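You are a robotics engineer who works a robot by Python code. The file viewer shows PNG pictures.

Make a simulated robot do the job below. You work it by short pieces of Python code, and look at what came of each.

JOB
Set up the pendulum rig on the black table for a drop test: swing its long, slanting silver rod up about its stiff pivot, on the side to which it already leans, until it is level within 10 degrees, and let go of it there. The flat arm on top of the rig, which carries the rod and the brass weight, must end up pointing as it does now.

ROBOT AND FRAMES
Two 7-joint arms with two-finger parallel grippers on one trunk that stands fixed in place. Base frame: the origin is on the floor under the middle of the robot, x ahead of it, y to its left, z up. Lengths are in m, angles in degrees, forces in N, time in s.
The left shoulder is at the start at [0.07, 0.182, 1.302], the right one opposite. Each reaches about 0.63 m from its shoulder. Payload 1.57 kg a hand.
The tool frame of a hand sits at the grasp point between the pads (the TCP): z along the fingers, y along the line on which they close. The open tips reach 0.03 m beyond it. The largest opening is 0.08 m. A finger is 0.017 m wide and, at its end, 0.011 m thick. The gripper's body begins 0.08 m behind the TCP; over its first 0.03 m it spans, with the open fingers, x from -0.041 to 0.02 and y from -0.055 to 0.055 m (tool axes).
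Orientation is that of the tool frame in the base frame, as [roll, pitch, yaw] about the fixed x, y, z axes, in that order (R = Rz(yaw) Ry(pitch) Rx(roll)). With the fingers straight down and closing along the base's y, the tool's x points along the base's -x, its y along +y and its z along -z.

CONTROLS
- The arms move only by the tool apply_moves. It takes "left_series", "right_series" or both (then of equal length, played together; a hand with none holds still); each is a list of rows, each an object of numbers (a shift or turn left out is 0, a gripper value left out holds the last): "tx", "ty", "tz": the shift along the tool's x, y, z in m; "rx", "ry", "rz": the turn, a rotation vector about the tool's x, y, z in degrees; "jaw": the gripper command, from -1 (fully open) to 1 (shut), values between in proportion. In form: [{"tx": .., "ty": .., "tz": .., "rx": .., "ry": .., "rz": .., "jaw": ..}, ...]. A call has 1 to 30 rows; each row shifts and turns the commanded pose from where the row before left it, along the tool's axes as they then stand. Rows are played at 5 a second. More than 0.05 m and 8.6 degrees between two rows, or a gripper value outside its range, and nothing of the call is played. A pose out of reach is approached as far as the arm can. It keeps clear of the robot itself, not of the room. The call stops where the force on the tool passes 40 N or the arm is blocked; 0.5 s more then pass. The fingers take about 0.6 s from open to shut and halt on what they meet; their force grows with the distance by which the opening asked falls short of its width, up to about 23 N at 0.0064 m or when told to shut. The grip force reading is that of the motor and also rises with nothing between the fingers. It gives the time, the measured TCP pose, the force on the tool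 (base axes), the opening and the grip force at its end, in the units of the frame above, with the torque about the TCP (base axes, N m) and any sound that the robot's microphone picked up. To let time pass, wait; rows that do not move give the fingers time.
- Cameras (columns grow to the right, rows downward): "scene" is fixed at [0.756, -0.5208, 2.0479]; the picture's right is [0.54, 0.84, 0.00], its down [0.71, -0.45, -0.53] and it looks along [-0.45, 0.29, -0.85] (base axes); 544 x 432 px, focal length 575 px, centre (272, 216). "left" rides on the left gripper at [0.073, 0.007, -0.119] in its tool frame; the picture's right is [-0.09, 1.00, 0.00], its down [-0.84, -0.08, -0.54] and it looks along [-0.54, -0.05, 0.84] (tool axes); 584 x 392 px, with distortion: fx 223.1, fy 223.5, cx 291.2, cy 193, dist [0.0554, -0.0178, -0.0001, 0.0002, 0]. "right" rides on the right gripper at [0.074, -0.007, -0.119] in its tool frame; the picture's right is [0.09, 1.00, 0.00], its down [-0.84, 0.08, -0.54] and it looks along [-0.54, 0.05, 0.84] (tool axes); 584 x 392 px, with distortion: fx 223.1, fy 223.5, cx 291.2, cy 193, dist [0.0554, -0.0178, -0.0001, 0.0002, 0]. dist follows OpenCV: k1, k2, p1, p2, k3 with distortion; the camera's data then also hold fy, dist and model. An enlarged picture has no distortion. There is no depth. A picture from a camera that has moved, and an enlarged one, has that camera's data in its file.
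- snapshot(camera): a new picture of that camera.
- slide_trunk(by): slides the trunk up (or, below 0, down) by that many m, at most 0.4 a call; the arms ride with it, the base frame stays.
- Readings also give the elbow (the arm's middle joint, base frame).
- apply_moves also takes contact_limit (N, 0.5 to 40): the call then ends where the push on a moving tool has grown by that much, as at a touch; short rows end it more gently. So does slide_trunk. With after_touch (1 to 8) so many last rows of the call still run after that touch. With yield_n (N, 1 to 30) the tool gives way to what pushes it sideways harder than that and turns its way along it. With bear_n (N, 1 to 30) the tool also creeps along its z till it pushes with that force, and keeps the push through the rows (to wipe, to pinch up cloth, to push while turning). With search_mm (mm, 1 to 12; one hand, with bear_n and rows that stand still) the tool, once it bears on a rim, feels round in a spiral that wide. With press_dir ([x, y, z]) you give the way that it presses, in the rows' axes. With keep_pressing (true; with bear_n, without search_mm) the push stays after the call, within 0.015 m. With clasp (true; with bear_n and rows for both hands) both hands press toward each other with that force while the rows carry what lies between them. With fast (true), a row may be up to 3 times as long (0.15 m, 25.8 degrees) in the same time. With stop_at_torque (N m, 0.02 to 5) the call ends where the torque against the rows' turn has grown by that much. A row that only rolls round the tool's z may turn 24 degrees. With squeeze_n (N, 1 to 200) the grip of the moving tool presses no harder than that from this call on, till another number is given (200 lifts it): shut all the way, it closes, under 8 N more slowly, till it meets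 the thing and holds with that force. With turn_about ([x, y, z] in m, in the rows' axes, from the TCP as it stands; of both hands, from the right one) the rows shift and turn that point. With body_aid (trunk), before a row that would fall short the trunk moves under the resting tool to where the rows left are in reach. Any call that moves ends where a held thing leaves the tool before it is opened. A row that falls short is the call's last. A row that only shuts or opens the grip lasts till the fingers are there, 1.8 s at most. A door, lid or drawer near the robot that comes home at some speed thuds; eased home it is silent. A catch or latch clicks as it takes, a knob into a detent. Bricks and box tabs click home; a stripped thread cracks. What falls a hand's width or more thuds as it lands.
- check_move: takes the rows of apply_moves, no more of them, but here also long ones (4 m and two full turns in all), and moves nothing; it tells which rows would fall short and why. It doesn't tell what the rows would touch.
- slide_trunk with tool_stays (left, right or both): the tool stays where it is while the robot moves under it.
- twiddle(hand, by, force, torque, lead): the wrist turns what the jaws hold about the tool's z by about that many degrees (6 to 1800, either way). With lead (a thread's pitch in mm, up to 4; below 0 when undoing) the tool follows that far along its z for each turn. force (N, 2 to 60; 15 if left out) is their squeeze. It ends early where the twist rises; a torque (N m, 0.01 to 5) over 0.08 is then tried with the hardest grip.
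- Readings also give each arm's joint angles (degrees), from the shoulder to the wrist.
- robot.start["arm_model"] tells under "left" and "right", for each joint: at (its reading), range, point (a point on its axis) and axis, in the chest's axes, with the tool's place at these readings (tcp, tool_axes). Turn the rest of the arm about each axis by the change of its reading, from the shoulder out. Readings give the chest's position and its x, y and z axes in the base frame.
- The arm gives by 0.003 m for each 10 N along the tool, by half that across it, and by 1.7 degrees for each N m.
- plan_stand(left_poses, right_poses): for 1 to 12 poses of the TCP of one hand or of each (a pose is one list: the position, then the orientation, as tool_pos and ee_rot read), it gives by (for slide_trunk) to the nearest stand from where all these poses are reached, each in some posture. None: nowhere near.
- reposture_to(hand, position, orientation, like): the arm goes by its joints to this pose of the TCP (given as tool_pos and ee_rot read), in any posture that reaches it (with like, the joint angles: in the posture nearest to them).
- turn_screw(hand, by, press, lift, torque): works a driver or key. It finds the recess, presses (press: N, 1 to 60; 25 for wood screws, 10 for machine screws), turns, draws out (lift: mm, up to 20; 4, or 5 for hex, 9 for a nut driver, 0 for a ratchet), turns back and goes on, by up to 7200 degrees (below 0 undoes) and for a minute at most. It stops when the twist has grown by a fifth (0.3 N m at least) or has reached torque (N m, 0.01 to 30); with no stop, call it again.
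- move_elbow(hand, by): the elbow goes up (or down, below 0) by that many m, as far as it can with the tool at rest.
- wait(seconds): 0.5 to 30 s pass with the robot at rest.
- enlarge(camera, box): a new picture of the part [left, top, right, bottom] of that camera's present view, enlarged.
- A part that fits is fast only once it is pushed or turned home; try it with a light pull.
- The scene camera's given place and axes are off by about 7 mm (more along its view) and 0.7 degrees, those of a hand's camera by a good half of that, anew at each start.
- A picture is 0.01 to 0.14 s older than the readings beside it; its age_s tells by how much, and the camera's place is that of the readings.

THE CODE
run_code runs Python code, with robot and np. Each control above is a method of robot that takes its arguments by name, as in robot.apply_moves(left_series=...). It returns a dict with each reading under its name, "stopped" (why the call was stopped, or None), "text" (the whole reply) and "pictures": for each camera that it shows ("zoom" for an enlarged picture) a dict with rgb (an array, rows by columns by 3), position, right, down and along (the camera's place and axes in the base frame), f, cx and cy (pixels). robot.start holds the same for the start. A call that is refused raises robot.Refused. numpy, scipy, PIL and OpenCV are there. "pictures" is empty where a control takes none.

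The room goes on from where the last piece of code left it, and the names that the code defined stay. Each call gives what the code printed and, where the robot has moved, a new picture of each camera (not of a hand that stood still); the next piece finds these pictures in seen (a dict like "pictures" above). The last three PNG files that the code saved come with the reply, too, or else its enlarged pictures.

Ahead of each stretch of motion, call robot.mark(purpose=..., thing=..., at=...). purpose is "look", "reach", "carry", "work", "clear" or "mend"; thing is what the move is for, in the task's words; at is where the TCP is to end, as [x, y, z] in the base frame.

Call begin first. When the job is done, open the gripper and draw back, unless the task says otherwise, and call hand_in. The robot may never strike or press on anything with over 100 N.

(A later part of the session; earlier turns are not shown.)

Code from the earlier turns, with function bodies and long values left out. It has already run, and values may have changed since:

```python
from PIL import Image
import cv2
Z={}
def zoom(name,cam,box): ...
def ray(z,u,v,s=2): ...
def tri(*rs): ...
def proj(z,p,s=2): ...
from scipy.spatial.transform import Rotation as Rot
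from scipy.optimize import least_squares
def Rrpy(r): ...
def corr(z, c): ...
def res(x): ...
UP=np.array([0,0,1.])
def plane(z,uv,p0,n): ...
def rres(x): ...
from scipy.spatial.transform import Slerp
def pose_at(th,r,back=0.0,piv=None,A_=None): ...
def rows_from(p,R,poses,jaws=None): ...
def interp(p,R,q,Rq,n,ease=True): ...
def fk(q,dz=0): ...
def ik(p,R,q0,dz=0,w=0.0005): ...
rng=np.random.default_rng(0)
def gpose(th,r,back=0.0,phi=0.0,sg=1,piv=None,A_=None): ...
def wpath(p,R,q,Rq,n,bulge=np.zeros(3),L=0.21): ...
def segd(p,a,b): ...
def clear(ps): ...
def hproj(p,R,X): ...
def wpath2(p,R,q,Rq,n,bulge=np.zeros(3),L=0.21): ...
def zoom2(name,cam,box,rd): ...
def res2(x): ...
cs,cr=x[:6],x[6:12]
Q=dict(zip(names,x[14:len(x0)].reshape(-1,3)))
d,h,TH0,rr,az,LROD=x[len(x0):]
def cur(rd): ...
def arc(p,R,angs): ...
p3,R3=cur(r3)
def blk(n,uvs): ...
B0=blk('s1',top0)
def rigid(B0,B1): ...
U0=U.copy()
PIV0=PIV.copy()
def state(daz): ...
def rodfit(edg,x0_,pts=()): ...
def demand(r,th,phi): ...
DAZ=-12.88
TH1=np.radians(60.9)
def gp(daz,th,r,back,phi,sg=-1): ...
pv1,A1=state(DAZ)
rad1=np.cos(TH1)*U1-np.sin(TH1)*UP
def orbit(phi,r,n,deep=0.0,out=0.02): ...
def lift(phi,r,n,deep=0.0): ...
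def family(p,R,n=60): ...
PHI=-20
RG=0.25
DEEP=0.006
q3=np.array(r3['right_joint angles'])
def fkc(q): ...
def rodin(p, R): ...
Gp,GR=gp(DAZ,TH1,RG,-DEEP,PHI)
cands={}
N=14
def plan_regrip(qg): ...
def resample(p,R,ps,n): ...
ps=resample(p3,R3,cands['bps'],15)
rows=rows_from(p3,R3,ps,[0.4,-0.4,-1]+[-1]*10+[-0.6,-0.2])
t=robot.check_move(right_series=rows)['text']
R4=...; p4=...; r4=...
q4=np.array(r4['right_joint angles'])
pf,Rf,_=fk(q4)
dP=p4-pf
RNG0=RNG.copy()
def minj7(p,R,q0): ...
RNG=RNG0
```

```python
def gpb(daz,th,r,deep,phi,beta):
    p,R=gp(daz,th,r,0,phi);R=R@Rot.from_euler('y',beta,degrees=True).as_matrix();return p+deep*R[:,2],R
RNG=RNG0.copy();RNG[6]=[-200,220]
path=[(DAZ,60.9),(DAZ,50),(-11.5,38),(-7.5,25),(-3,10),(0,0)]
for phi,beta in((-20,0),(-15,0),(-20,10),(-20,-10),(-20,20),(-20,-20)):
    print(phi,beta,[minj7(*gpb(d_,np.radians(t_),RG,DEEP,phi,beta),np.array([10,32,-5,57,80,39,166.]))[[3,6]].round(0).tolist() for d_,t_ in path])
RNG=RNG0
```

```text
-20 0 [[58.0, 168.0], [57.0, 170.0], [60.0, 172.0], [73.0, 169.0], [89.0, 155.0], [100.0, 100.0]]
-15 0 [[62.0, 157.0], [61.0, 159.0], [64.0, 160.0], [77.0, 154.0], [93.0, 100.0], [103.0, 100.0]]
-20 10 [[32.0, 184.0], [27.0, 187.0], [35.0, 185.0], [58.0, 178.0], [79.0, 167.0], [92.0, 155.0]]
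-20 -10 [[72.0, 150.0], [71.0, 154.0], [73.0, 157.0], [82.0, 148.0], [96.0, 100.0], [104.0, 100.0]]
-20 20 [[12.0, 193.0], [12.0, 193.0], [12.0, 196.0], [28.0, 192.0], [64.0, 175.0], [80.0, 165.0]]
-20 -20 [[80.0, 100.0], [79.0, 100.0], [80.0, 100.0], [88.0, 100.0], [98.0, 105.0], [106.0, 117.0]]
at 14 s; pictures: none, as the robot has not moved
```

```python
def liftpath(t0,t1,n,phi,beta,ease=True):
    o=[]
    for i in range(1,n+1):
        u_=i/n
        if ease: u_=min(1.,0.5*u_+0.5*(3*u_*u_-2*u_**3))
        t=t0+(t1-t0)*u_;s=np.clip((t-0.2)/0.8,0,1);s=3*s*s-2*s**3
        o.append(gpb(DAZ*(1-s),TH1*(1-t)-0.02*t,RG,DEEP,phi,beta))
    return o
for phi,beta in((-20,-5),(-20,-8),(-18,-5),(-22,-8),(-20,-10)):
    G2=gpb(DAZ,TH1,RG,DEEP,phi,beta);pe,Re=gpb(0,0,RG,DEEP,phi,beta)
    a_=interp(p4,R4,*G2,3)
    print(phi,beta,[robot.check_move(right_series=rows_from(p4,R4,x_))['text'][:130] for x_ in(a_,a_+liftpath(0,0.15,8,phi,beta),a_+liftpath(0,1,24,phi,beta),a_+liftpath(0,1,24,phi,beta)+[(pe-0.03*Re[:,2]+0.02*U0,Re),(pe-0.06*Re[:,2]+0.05*U0,Re),(pe-0.09*Re[:,2]+0.09*U0,Re)])])
```

```text
-20 -5 ['every row is in reach', 'every row is in reach', 'every row is in reach', 'every row is in reach']
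-20 -8 ['every row is in reach', 'every row is in reach', 'every row is in reach', 'every row is in reach']
-18 -5 ['every row is in reach', 'every row is in reach', 'every row is in reach', 'every row is in reach']
-22 -8 ['every row is in reach', 'every row is in reach', 'every row is in reach', 'every row is in reach']
-20 -10 ['every row is in reach', 'every row is in reach', 'every row is in reach', 'every row is in reach']
at 14 s; pictures: scene
```

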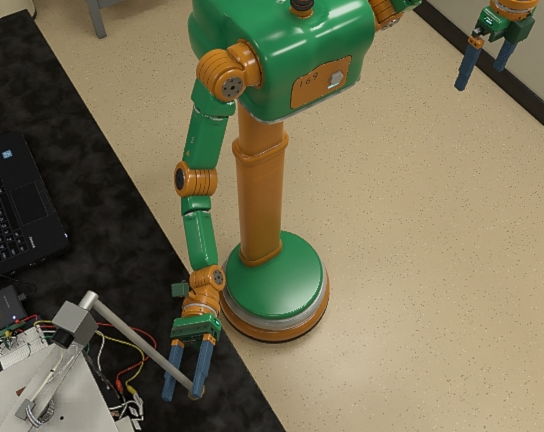

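```python
BETA=-8
G2=gpb(DAZ,TH1,RG,DEEP,PHI,BETA)
rows=rows_from(p4,R4,interp(p4,R4,*G2,3),[0,0.2,0.4])+[{'jaw':1.0},{'jaw':1.0}]
robot.mark(purpose='mend',thing='silver rod',at=[float(v) for v in G2[0]])
r5=robot.apply_moves(right_series=rows)
def show(rd): print('\n'.join(l for l in rd['text'].split('\n') if not l.startswith('left')))
show(r5);print(G2[0],Rot.from_matrix(G2[1]).as_euler('xyz',degrees=True))
p5,R5=cur(r5)
if r5['stopped'] is None and 0.009<r5['right_gripper_width']<0.015 and np.linalg.norm(r5['right_wrist_force'])<10:
    ps=liftpath(0,0.15,8,PHI,BETA)
    robot.mark(purpose='work',thing='silver rod',at=[float(v) for v in gpb(0,0,RG,DEEP,PHI,BETA)[0]])
    r6=robot.apply_moves(right_series=rows_from(p5,R5,ps),contact_limit=25);show(r6)
    print(ps[-1][0],Rot.from_matrix(ps[-1][1]).as_euler('xyz',degrees=True))
    zoom2('s1d','scene',[10,272,120,360],r6)
    zoom2('s11','scene',[0,240,260,432],r6)
```

```text
t: 16.0
right_tool_pos: [0.4516, -0.4912, 1.0697]
right_ee_rot: [-85.3, -62.9, -129.5]
right_wrist_force: [-0.3, 0.1, 0.0]
right_mean force: [-0.07, 0.21, -0.44]
right_ft_torque: [-0.04, -0.01, 0.01]
right_gripper_width: 0.0123
right_gripper_force: 23.3
right_joint angles: [2.9, 26.2, 16.0, 69.7, 73.2, 16.6, 159.1]
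right_elbow: [0.1016, -0.284, 1.1122]
right joints allow a turn about the tool's z of: [10.0, -360.0]
trunk travel left (down, up): [-0.943, -0.003]
chest position: [0.003, -0.0005, 1.3052]
chest axes: [[1.0, 0.0, -0.0022], [0.0, 1.0, 0.0011], [0.0022, -0.0011, 1.0]]
[ 0.4528 -0.4905  1.0707] [ -84.6109  -62.6752 -130.2874]
t: 18.5
right_tool_pos: [0.4793, -0.4783, 1.0869]
right_ee_rot: [-80.2, -54.2, -134.3]
right_wrist_force: [-3.6, -13.5, -11.2]
right_ft_torque: [-0.22, 0.21, -0.06]
right_gripper_width: 0.0127
right_gripper_force: 23.0
right_joint angles: [9.8, 22.4, 13.5, 68.4, 73.4, 20.3, 160.8]
right_elbow: [0.1267, -0.2665, 1.111]
right joints allow a turn about the tool's z of: [10.0, -360.0]
trunk travel left (down, up): [-0.943, -0.003]
chest position: [0.0045, -0.0116, 1.3064]
chest axes: [[1.0, -0.0004, -0.0031], [0.0004, 1.0, 0.0087], [0.0031, -0.0087, 1.0]]
[ 0.481  -0.4721  1.0936] [ -80.1509  -53.6647 -134.0889]
s1d {'f': 2822.2, 'cx': 1288.2, 'cy': -274.9} (432, 544, 3)
s11 {'f': 1202.9, 'cx': 569.1, 'cy': -19.9} (432, 544, 3)
at 18 s; pictures: scene, right, left, s1d.png, s11.png
```

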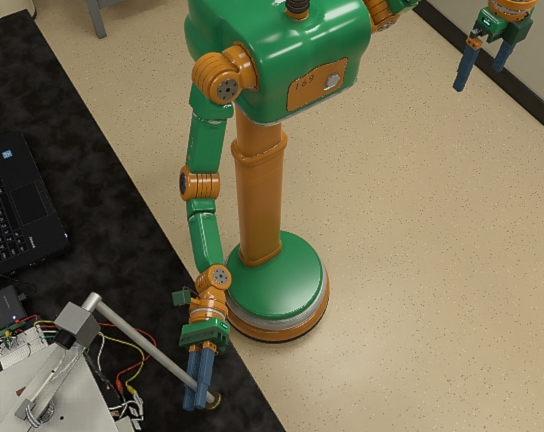

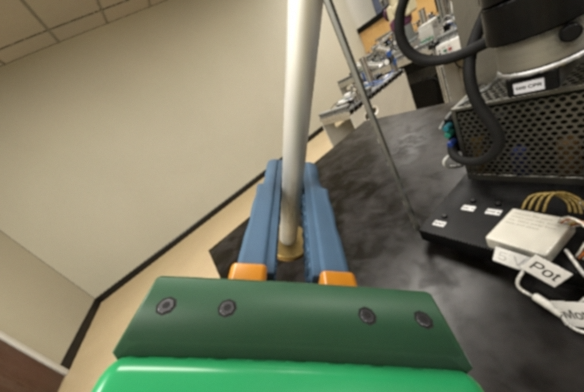

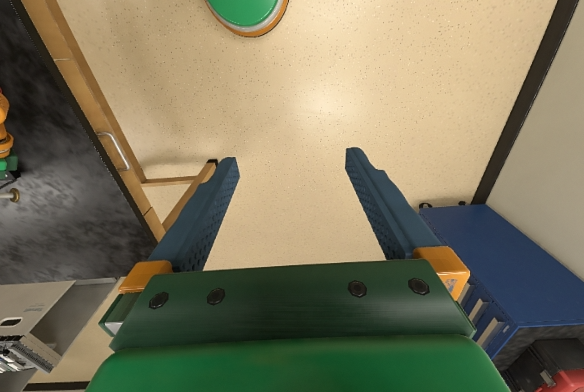

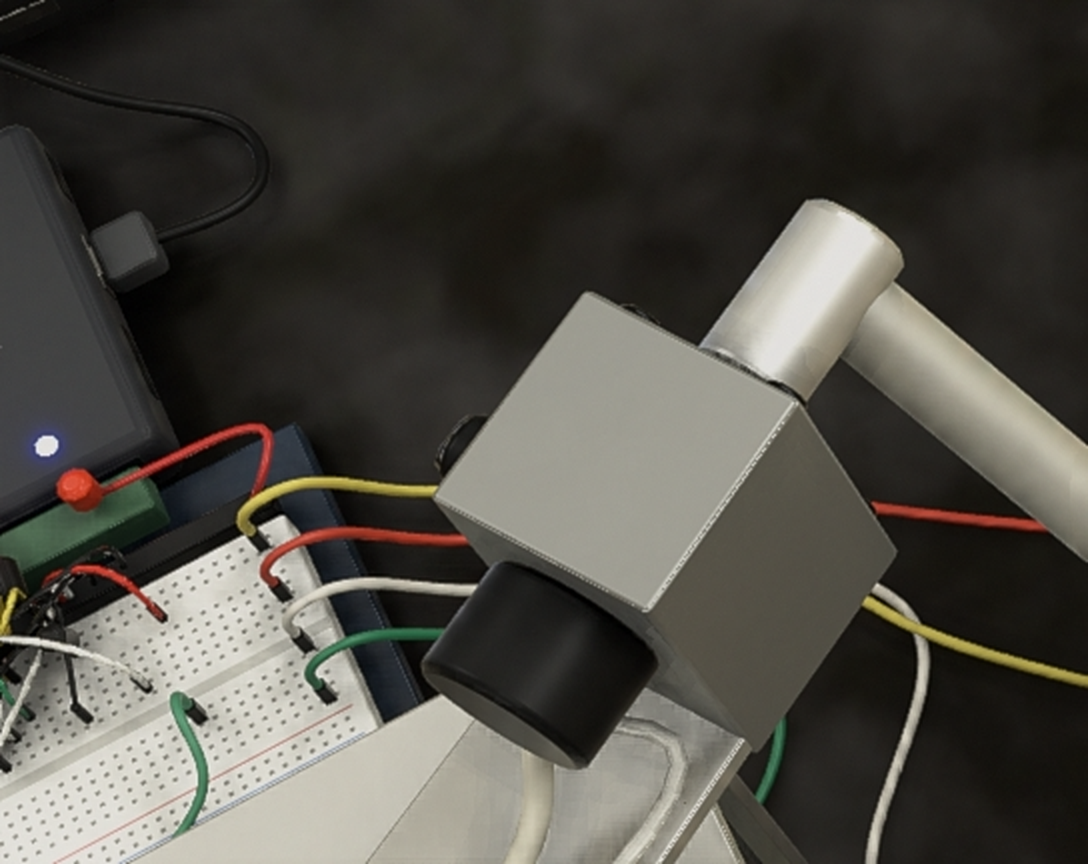

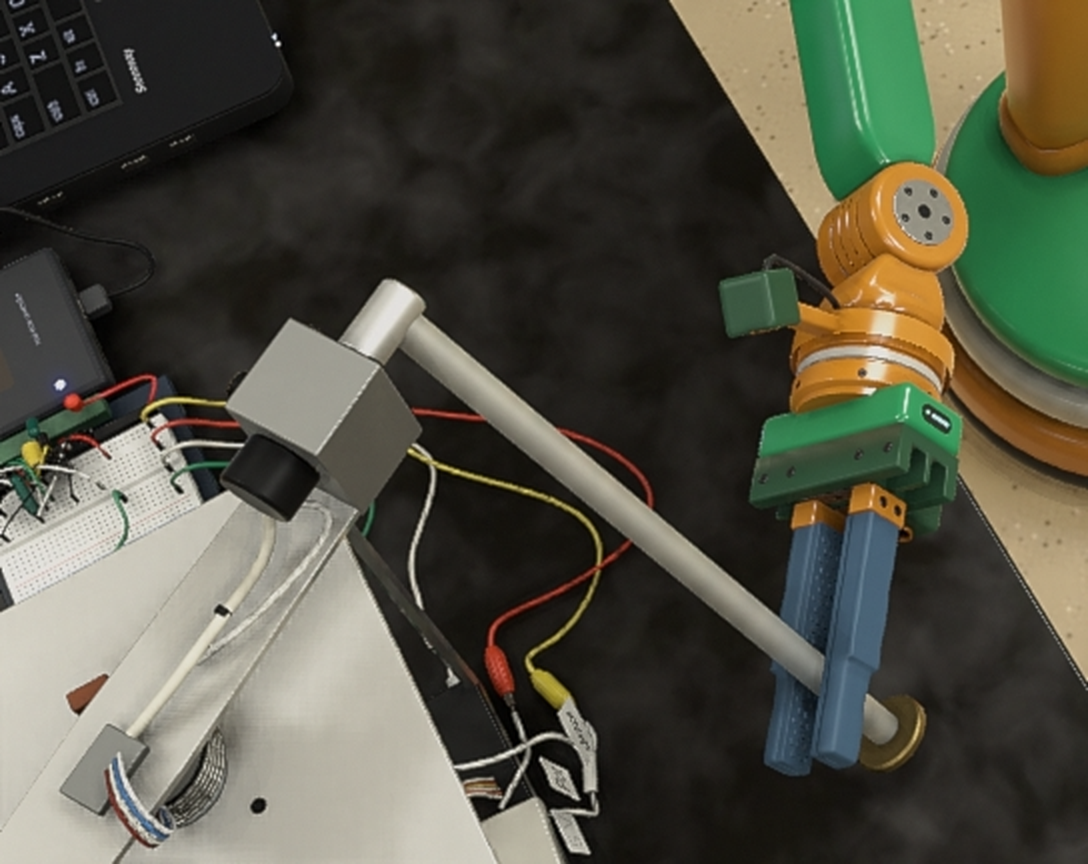

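```python
cmd=ps[-1]
ps=liftpath(0.15,0.65,20,PHI,BETA)
rows=rows_from(*cmd,ps)
t=robot.check_move(right_series=rows)['text'];print(t)
if 'every row' in t:
    r7=robot.apply_moves(right_series=rows,contact_limit=15);show(r7)
    print(ps[-1][0],Rot.from_matrix(ps[-1][1]).as_euler('xyz',degrees=True))
    zoom2('s1e','scene',[10,272,120,360],r7)
    zoom2('s12','scene',[0,220,290,432],r7)
    print(proj(corr(Z['s12'],cs),Q['hole']))
```

```text
every row is in reach
t: 24.2
right_tool_pos: [0.5128, -0.4209, 1.1941]
right_ee_rot: [-73.1, -23.9, -131.5]
right_wrist_force: [-2.8, -6.8, -13.4]
right_ft_torque: [-0.23, 0.28, -0.02]
right_gripper_width: 0.0126
right_gripper_force: 23.0
right_joint angles: [18.2, 8.4, 21.6, 86.5, 93.2, 11.1, 149.5]
right_elbow: [0.1554, -0.2227, 1.1059]
right joints allow a turn about the tool's z of: [100.0, -350.0]
trunk travel left (down, up): [-0.943, -0.003]
chest position: [0.0055, -0.0075, 1.3058]
chest axes: [[1.0, -0.0001, -0.0043], [0.0001, 1.0, 0.0062], [0.0043, -0.0062, 1.0]]
[ 0.5114 -0.4164  1.2026] [ -73.0463  -23.1101 -131.0246]
s1e {'f': 2822.2, 'cx': 1288.2, 'cy': -274.9} (432, 544, 3)
s12 {'f': 1078.4, 'cx': 510.2, 'cy': 26.8} (432, 544, 3)
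[230.1487 812.323 ]
at 24 s; pictures: scene, right, s1e.png, s12.png
```

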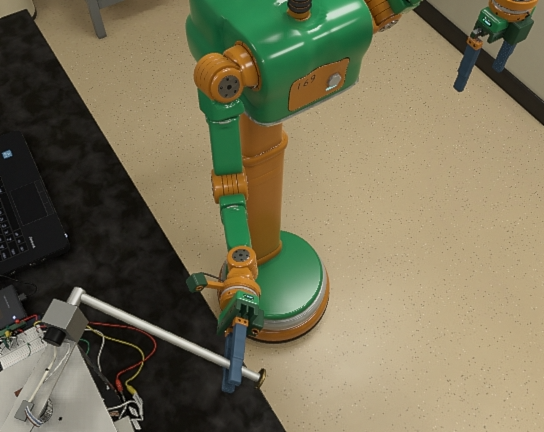

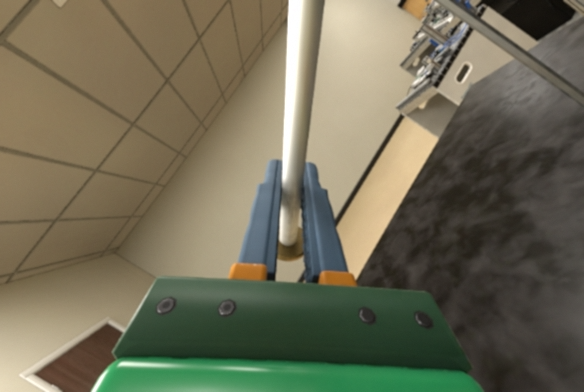

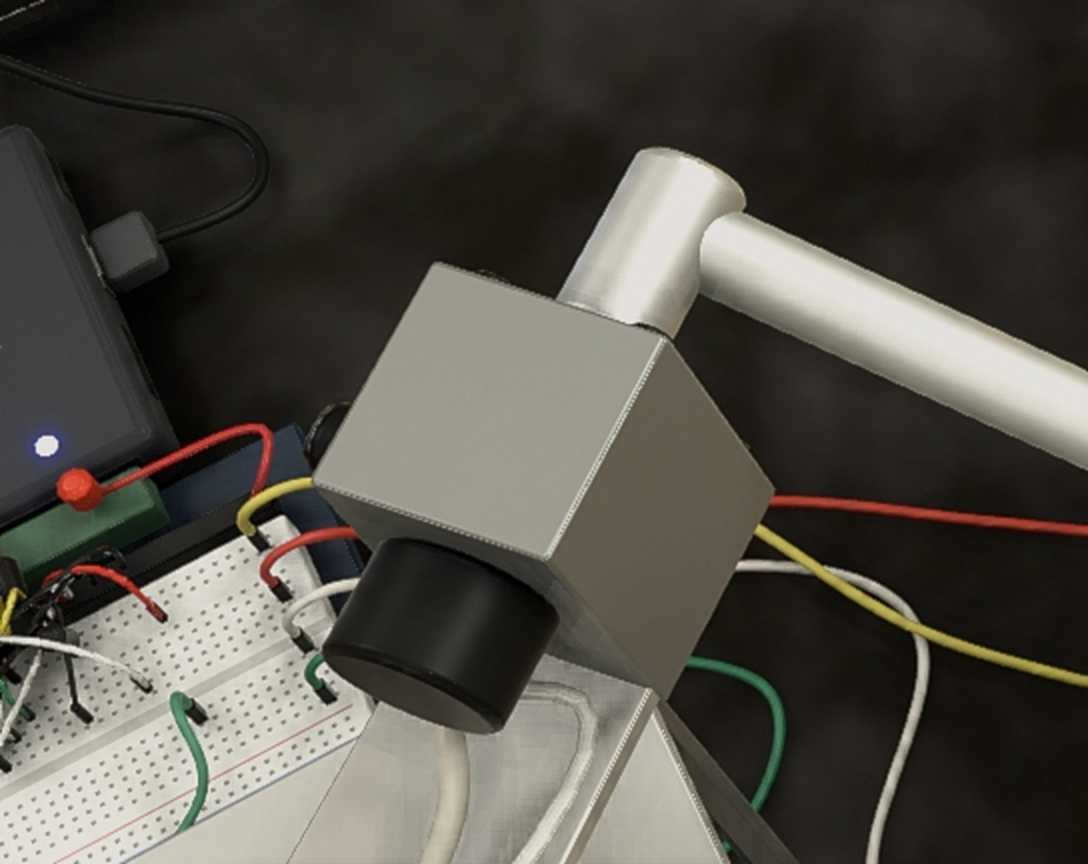

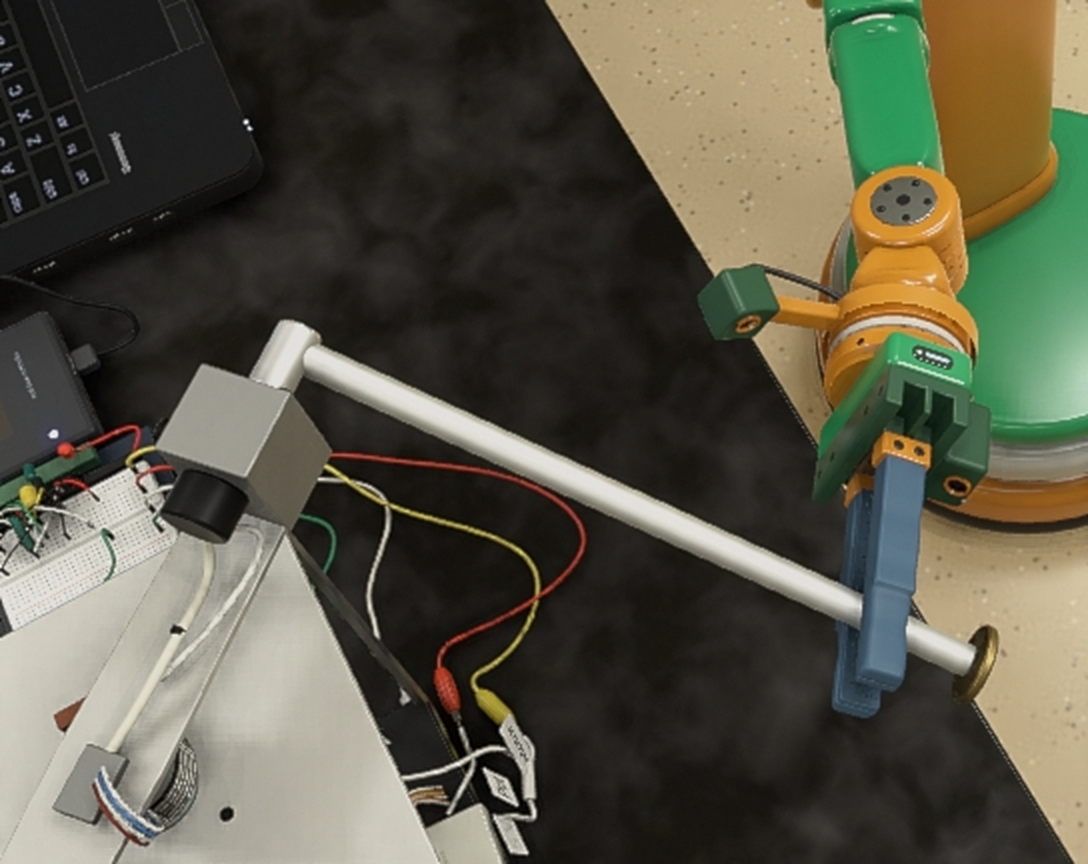

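```python
zoom2('s2e','scene',[0,330,128,432],r7)
C={n:corr(Z[n],cs if n[0]=='s' else cr) for n in Z}
print(rigid(B0,blk('s1e',[(437,262),(668,338),(547,559),(314,484)])))
def hole(n,guess=(520,747)):
    g=cv2.cvtColor(Z[n]['rgb'],cv2.COLOR_RGB2GRAY).astype(float);u,v=guess[0]//2,guess[1]//2
    w=g[v-20:v+20,u-20:u+20];m=w<(w.min()+np.median(w))/2;yy,xx=np.nonzero(m)
    uv=((xx.mean()+u-20)*2+0.5,(yy.mean()+v-20)*2+0.5);return plane(corr(Z[n],cs),uv,Q['hole'],UP)
for n in('s2','s2c','s2e'): print(n,hole(n)-hole('s2'))
```

```text
s2e {'f': 2434.8, 'cx': 1152.0, 'cy': -482.8} (432, 544, 3)
(np.float64(-5.78740803478508), array([ 0.4156, -0.6851]), array([0.0087, 0.0065]))
s2 [0. 0. 0.]
s2c [-0.0001  0.0005  0.    ]
s2e [-0.0003 -0.0014  0.    ]
at 24 s; pictures: s2e.png
```

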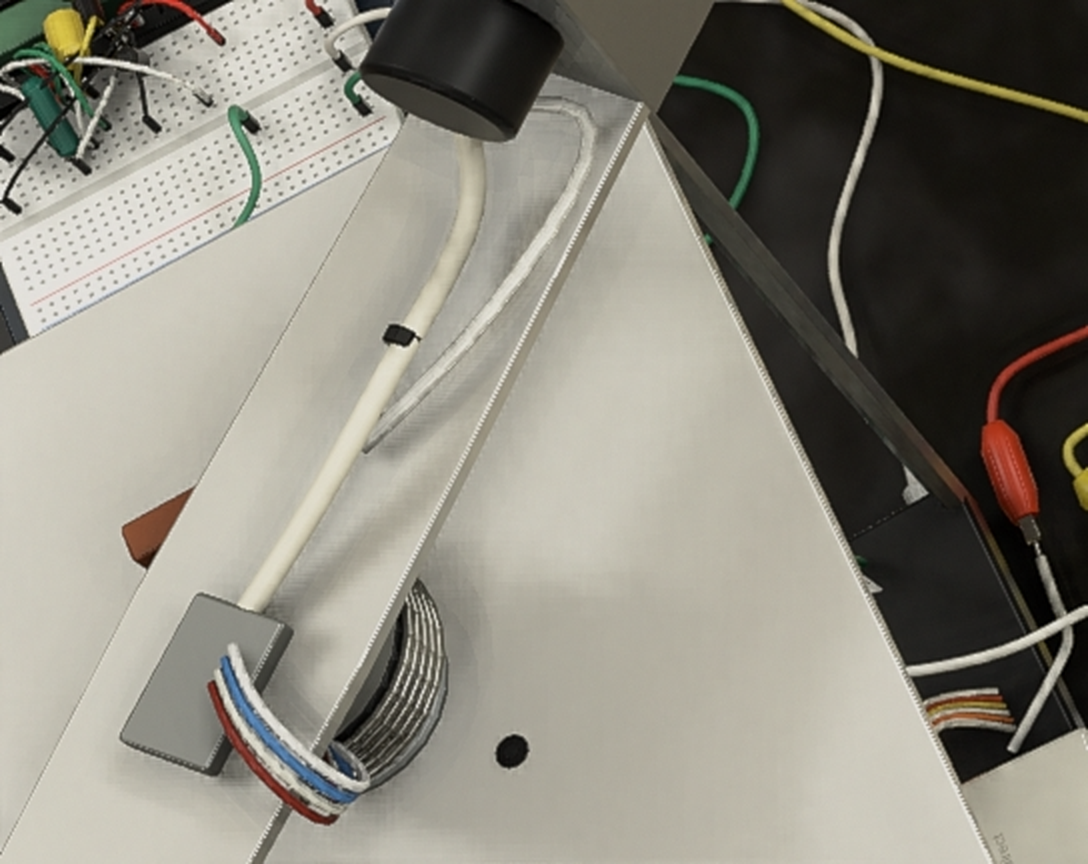

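```python
cmd=ps[-1]
ps=liftpath(0.65,1.0,14,PHI,BETA)
ps=[(p+np.array([-0.001,0.003,0.003])*min(1,(i+1)/8),R) for i,(p,R) in enumerate(ps)]
rows=rows_from(*cmd,ps)
t=robot.check_move(right_series=rows)['text'];print(t)
if 'every row' in t:
    r8=robot.apply_moves(right_series=rows,contact_limit=15);show(r8)
    print(ps[-1][0],Rot.from_matrix(ps[-1][1]).as_euler('xyz',degrees=True))
    zoom2('s2f','scene',[0,330,128,432],r8)
    zoom2('s1f','scene',[10,272,120,360],r8)
    zoom2('s13','scene',[0,200,320,432],r8)
    print(hole('s2f')-hole('s2'))
```

```text
every row is in reach
t: 28.7
right_tool_pos: [0.4974, -0.4009, 1.2927]
right_ee_rot: [-70.6, -2.0, -126.9]
right_wrist_force: [-2.0, -8.1, -15.2]
right_ft_torque: [-0.17, 0.16, -0.12]
right_gripper_width: 0.0122
right_gripper_force: 23.3
right_joint angles: [20.5, 15.3, 12.2, 106.0, 134.0, 30.0, 132.4]
right_elbow: [0.1642, -0.2432, 1.1178]
right joints allow a turn about the tool's z of: [80.0, -360.0]
trunk travel left (down, up): [-0.943, -0.003]
chest position: [0.0058, -0.0078, 1.3056]
chest axes: [[1.0, -0.0001, -0.0047], [0.0002, 1.0, 0.0069], [0.0047, -0.0069, 1.0]]
[ 0.4961 -0.3963  1.2989] [ -70.0293   -1.5923 -126.4428]
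s2f {'f': 2434.8, 'cx': 1152.0, 'cy': -482.8} (432, 544, 3)
s1f {'f': 2822.2, 'cx': 1288.2, 'cy': -274.9} (432, 544, 3)
s13 {'f': 977.3, 'cx': 462.4, 'cy': 64.8} (432, 544, 3)
[-0.0004 -0.0024  0.    ]
at 29 s; pictures: scene, right, s2f.png, s1f.png, s13.png
```

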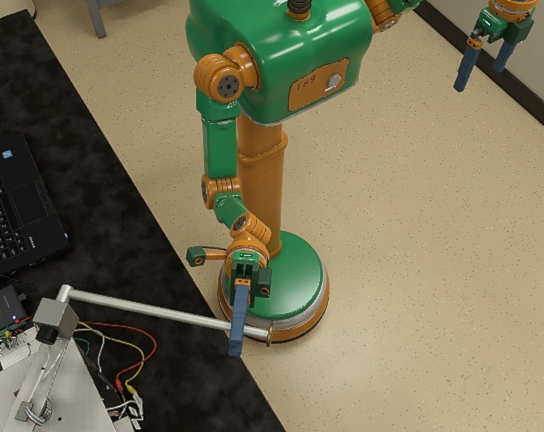

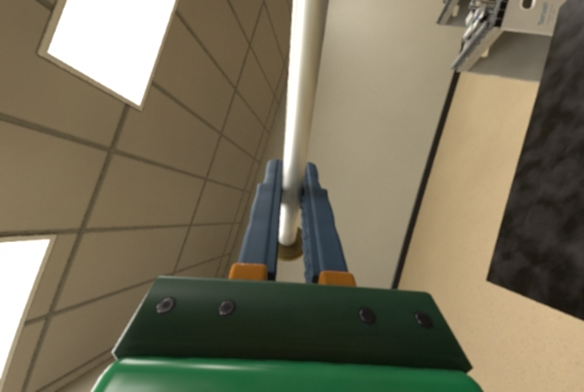

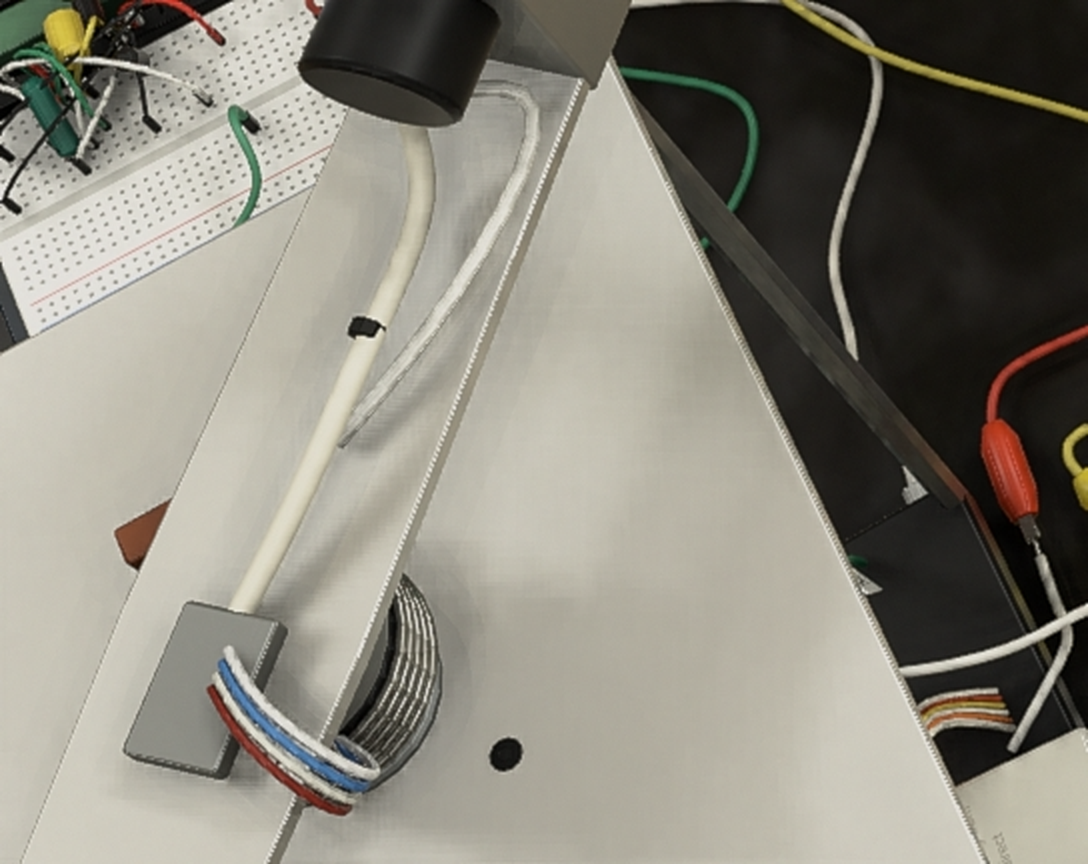

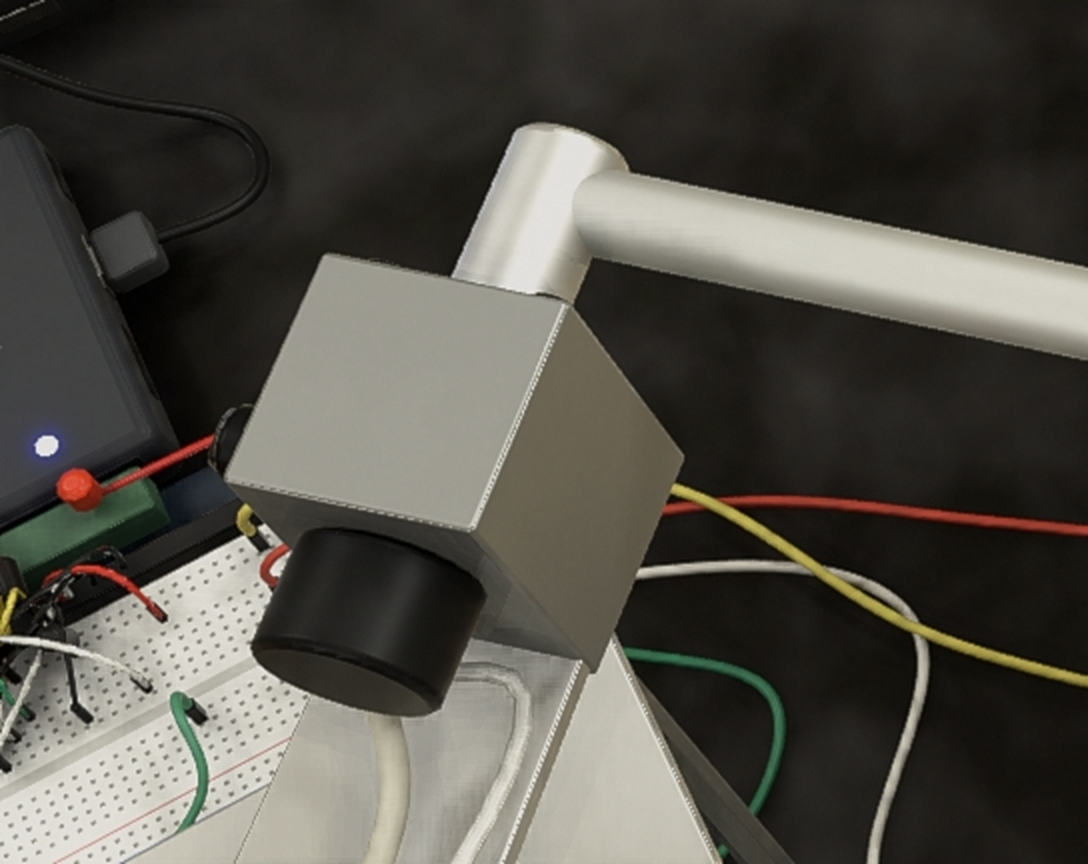

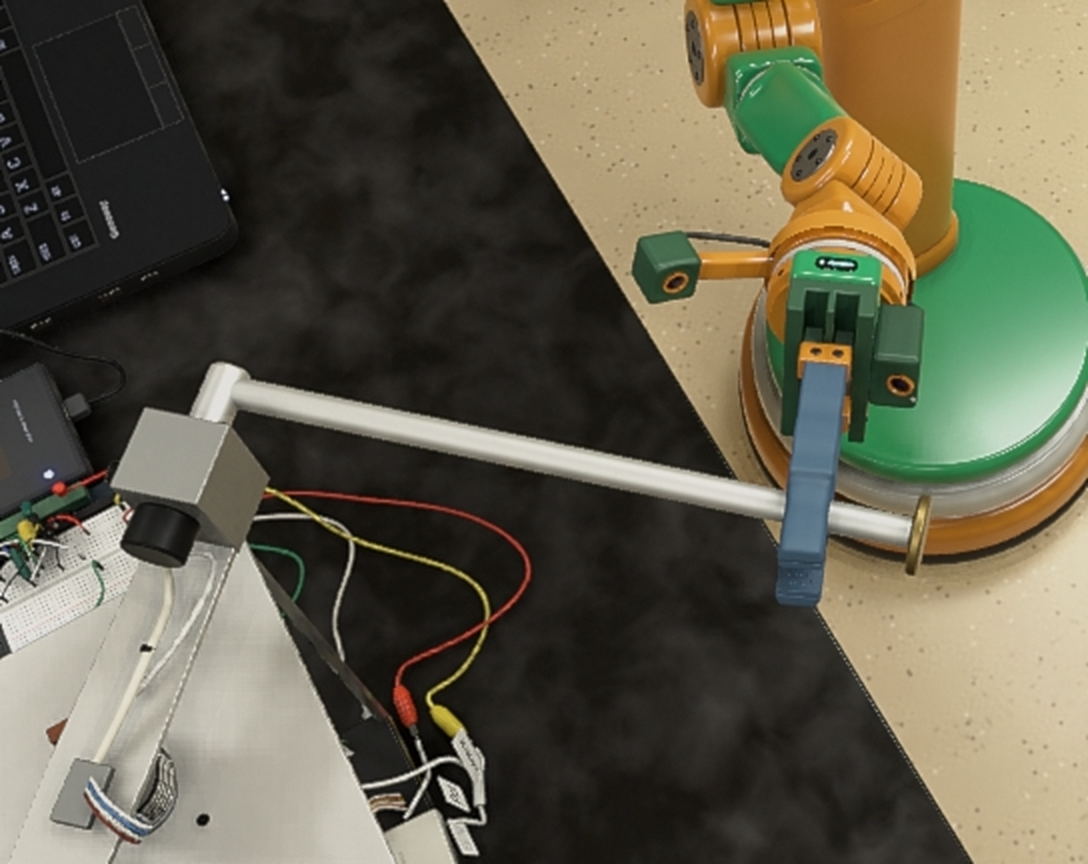

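```python
C={n:corr(Z[n],cs if n[0]=='s' else cr) for n in Z}
print(rigid(B0,blk('s1f',[(325,254),(570,305),(472,531),(224,479)]))[0])
p8,R8=cur(r8);g=p8-DEEP*R8[:,2];print('rod slope',np.degrees(np.arctan2(g[2]-PIV0[2],np.linalg.norm((g-PIV0)[:2]))))
for du,dz in((0,0),(0.03,0),(0.05,0),(0.05,-0.03),(0.08,0),(0.08,-0.03)):
    o=[]
    for t in np.linspace(0,1,8)[1:]:
        s=0.5*t+0.5*(3*t*t-2*t**3)
        o.append((p8+[0,0,-0.004]-0.12*s*R8[:,2]+s*s*(du*U0+dz*UP),R8))
    print(du,dz,o[-1][0],robot.check_move(right_series=rows_from(p8,R8,o))['text'][:140])
```

```text
0.19605697862025423
rod slope 0.422224694239148
0 0 [ 0.4061 -0.3341  1.2489] every row is in reach
0.03 0 [ 0.4269 -0.3125  1.2489] every row is in reach
0.05 0 [ 0.4408 -0.2981  1.2489] every row is in reach
0.05 -0.03 [ 0.4408 -0.2981  1.2189] every row is in reach
0.08 0 [ 0.4616 -0.2765  1.2489] every row is in reach
0.08 -0.03 [ 0.4616 -0.2765  1.2189] every row is in reach
at 29 s; pictures: scene
```

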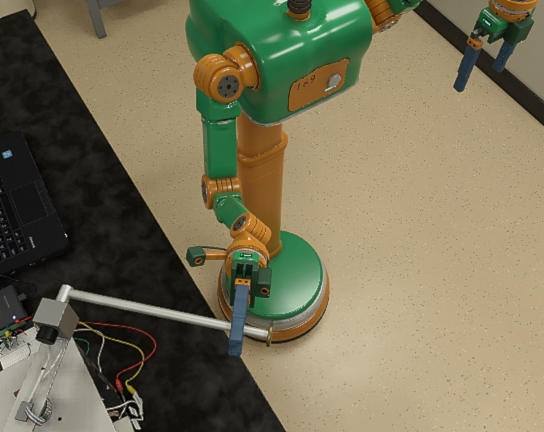

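```python
cmd=ps[-1]
un=[(cmd[0]+np.array([0.0003,-0.002,-0.009])*s,cmd[1]) for s in(0.3,0.7,1.0)]
pu,Ru=un[-1]
o=[]
for t in np.linspace(0,1,8)[1:]:
    s=0.5*t+0.5*(3*t*t-2*t**3)
    o.append((pu-0.13*s*Ru[:,2]+s*s*0.04*U0,Ru))
seq=un+[un[-1]]*2+o
rows=rows_from(*cmd,seq,[1,1,1,0.3,-0.4]+[-1]*7)
t=robot.check_move(right_series=rows)['text'];print(t)
if 'every row' in t:
    robot.mark(purpose='clear',thing='silver rod',at=[float(v) for v in o[-1][0]])
    r9=robot.apply_moves(right_series=rows);show(r9)
    zoom2('s2g','scene',[0,330,128,432],r9)
    zoom2('r9','right',[120,0,460,230],r9)
    zoom2('s1g','scene',[10,272,120,360],r9)
    zoom2('s14','scene',[0,200,320,432],r9)
    print(hole('s2g')-hole('s2'))
```

```text
every row is in reach
t: 32.4
right_tool_pos: [0.4252, -0.2963, 1.246]
right_ee_rot: [-69.7, -1.6, -126.2]
right_wrist_force: [0.6, 0.2, -0.3]
right_ft_torque: [0.0, 0.04, 0.03]
right_gripper_width: 0.0801
right_gripper_force: 0.0
right_joint angles: [-2.6, -10.5, 6.1, 125.2, 99.9, 23.2, 146.5]
right_elbow: [0.0828, -0.1437, 1.0901]
right joints allow a turn about the tool's z of: [0.0, -340.0]
trunk travel left (down, up): [-0.943, -0.003]
chest position: [0.0029, 0.001, 1.3042]
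chest axes: [[1.0, 0.0, -0.002], [0.0, 1.0, -0.0002], [0.002, 0.0002, 1.0]]
s2g {'f': 2434.8, 'cx': 1152.0, 'cy': -482.8} (432, 544, 3)
r9 {'f': 390.1, 'cx': 294.0, 'cy': 326.9} (391, 584, 3)
s1g {'f': 2822.2, 'cx': 1288.2, 'cy': -274.9} (432, 544, 3)
s14 {'f': 977.3, 'cx': 462.4, 'cy': 64.8} (432, 544, 3)
[-0.0001  0.0006  0.    ]
at 32 s; pictures: scene, right, left, r9.png, s1g.png, s14.png
```

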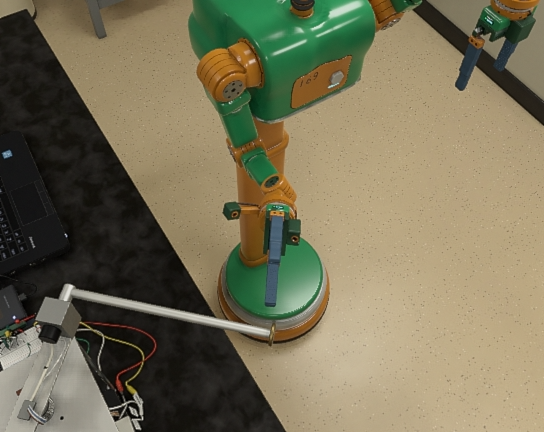

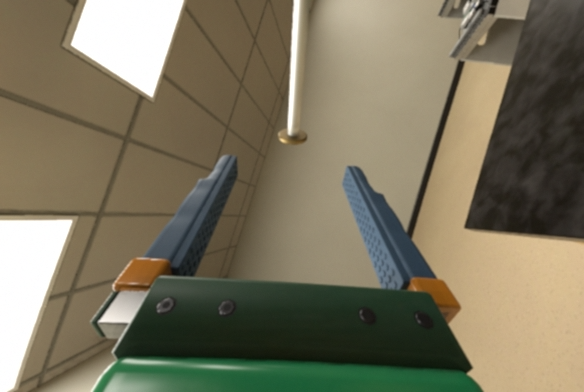

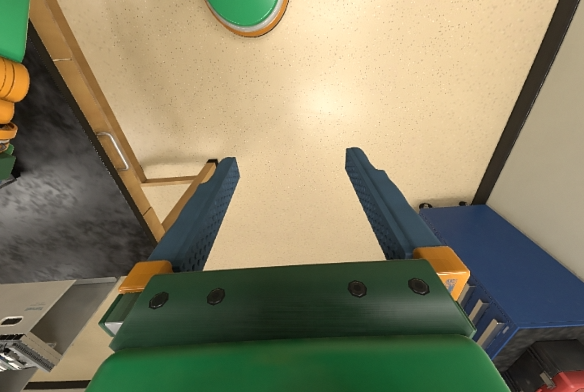

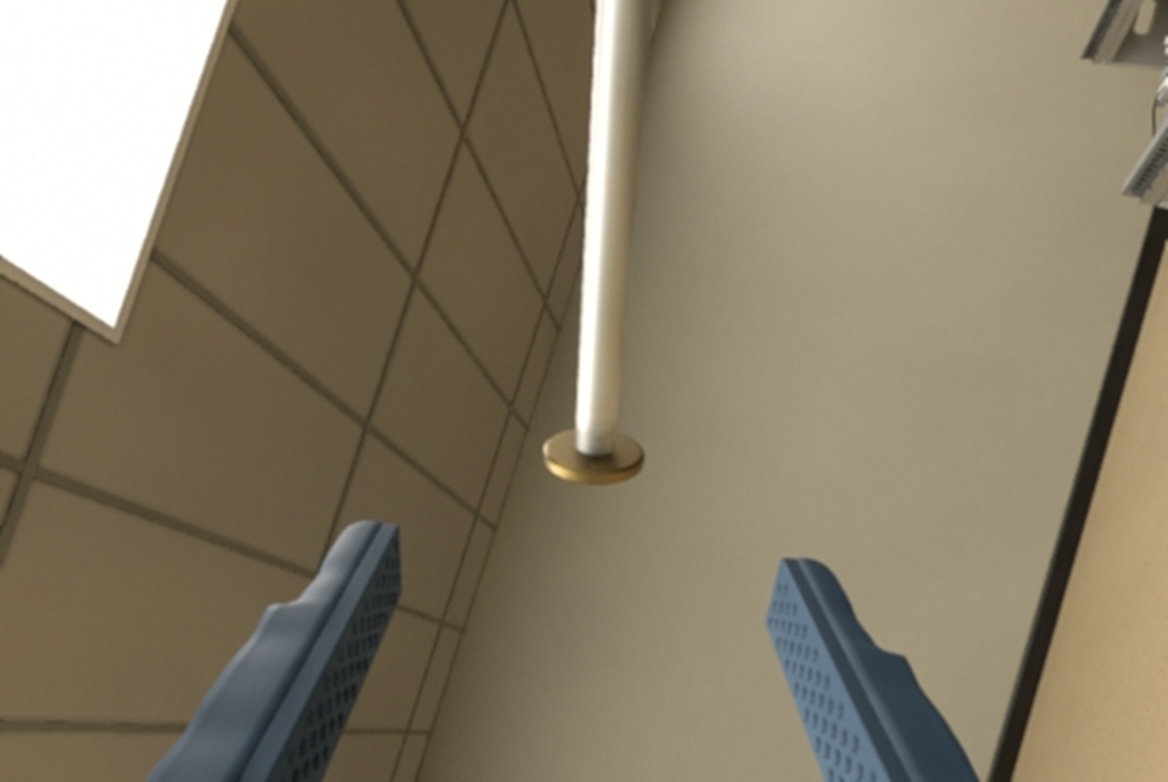

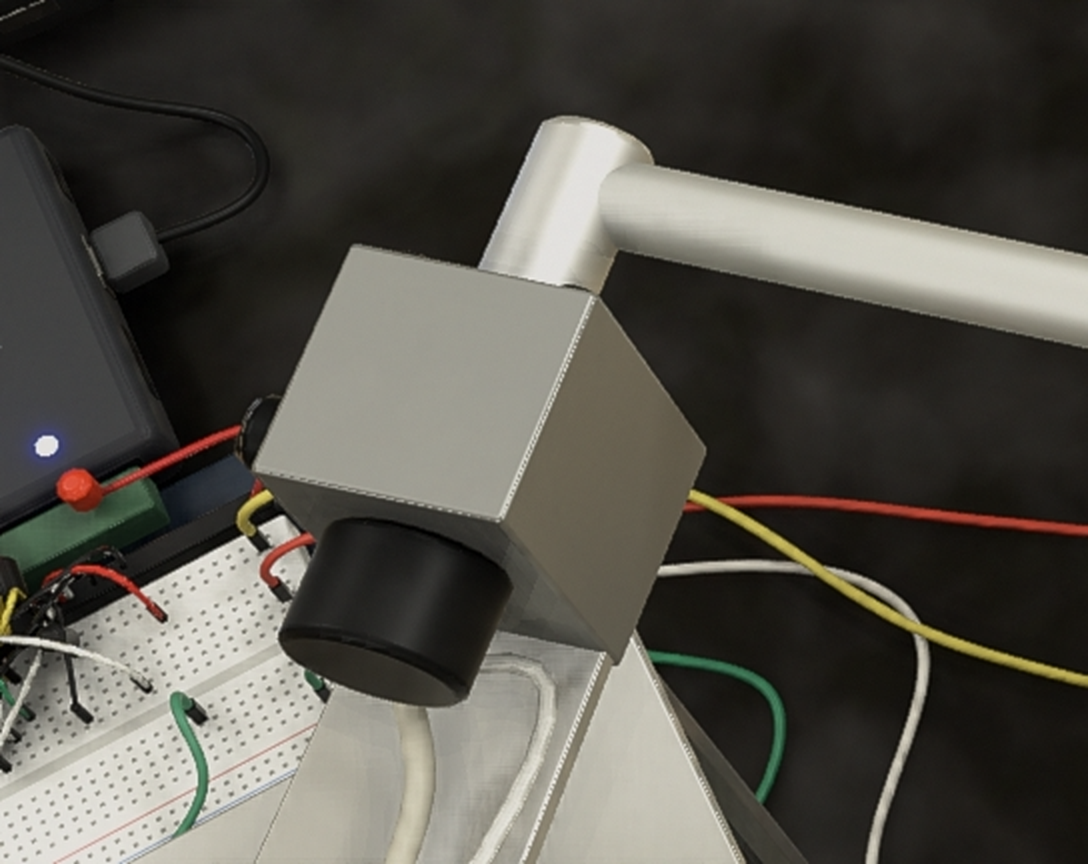

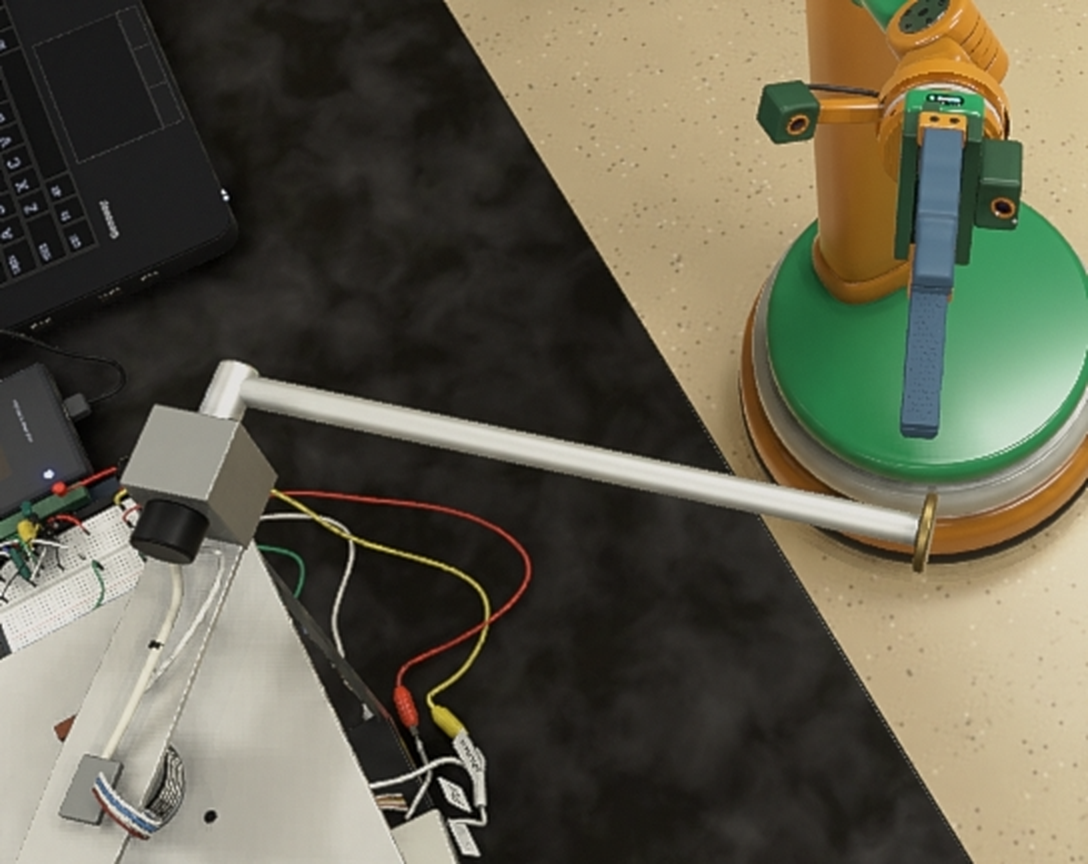

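```python
C={n:corr(Z[n],cs if n[0]=='s' else cr) for n in Z}
print('yaw',rigid(B0,blk('s1g',[(354,244),(598,294),(500,521),(253,468)]))[0])
print(rodfit({'s1g':[(655,166),(1087,256),(620,249),(1087,347)],'s14':[(912,512),(905,543)],'r9':[(595,0),(576,420),(651,0),(615,420)]},[0,0]))
e,_=tri(ray(C['s14'],921,532),ray(C['r9'],594,451));print(e,_,np.degrees(np.arctan2(e[2]-PIV0[2],np.linalg.norm((e-PIV0)[:2]))))
a=robot.enlarge(camera='scene',box=[240,310,300,358])['pictures']['zoom']['rgb']
robot.wait(seconds=3)
b=robot.enlarge(camera='scene',box=[240,310,300,358])['pictures']['zoom']['rgb']
Image.fromarray(np.hstack([a,b])).save('creep.png')
```

```text
yaw 0.10751147707501471
(array([0.0753, 0.2954]), array([ 0.2,  0. , -0. ,  0.1,  0.1,  0.1,  0.5, -0.4, -0.2,  0. ]))
[ 0.5248 -0.3629  1.287 ] [0.00013366649351305402, 0.00013366649351295877] -0.35553366758802185
at 35 s; pictures: scene, creep.png
```

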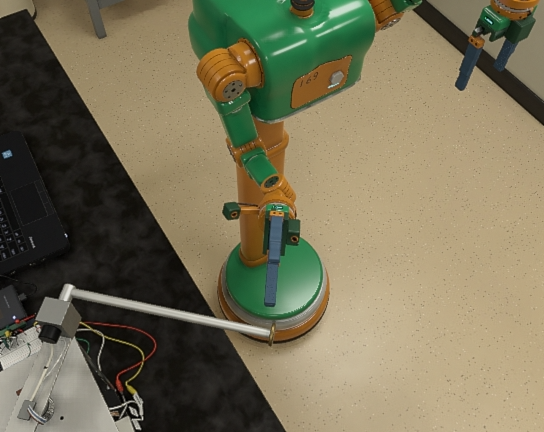

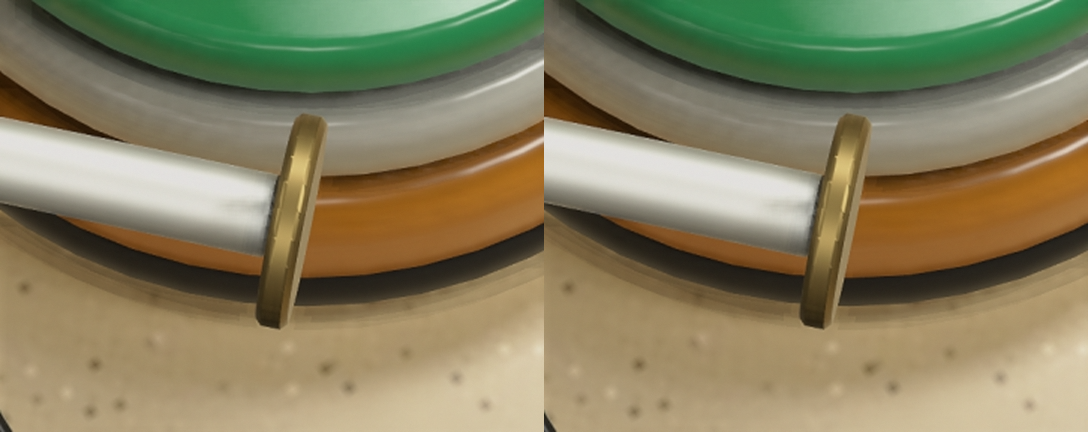

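Request:
hand_in()

```text
Handed in.
```

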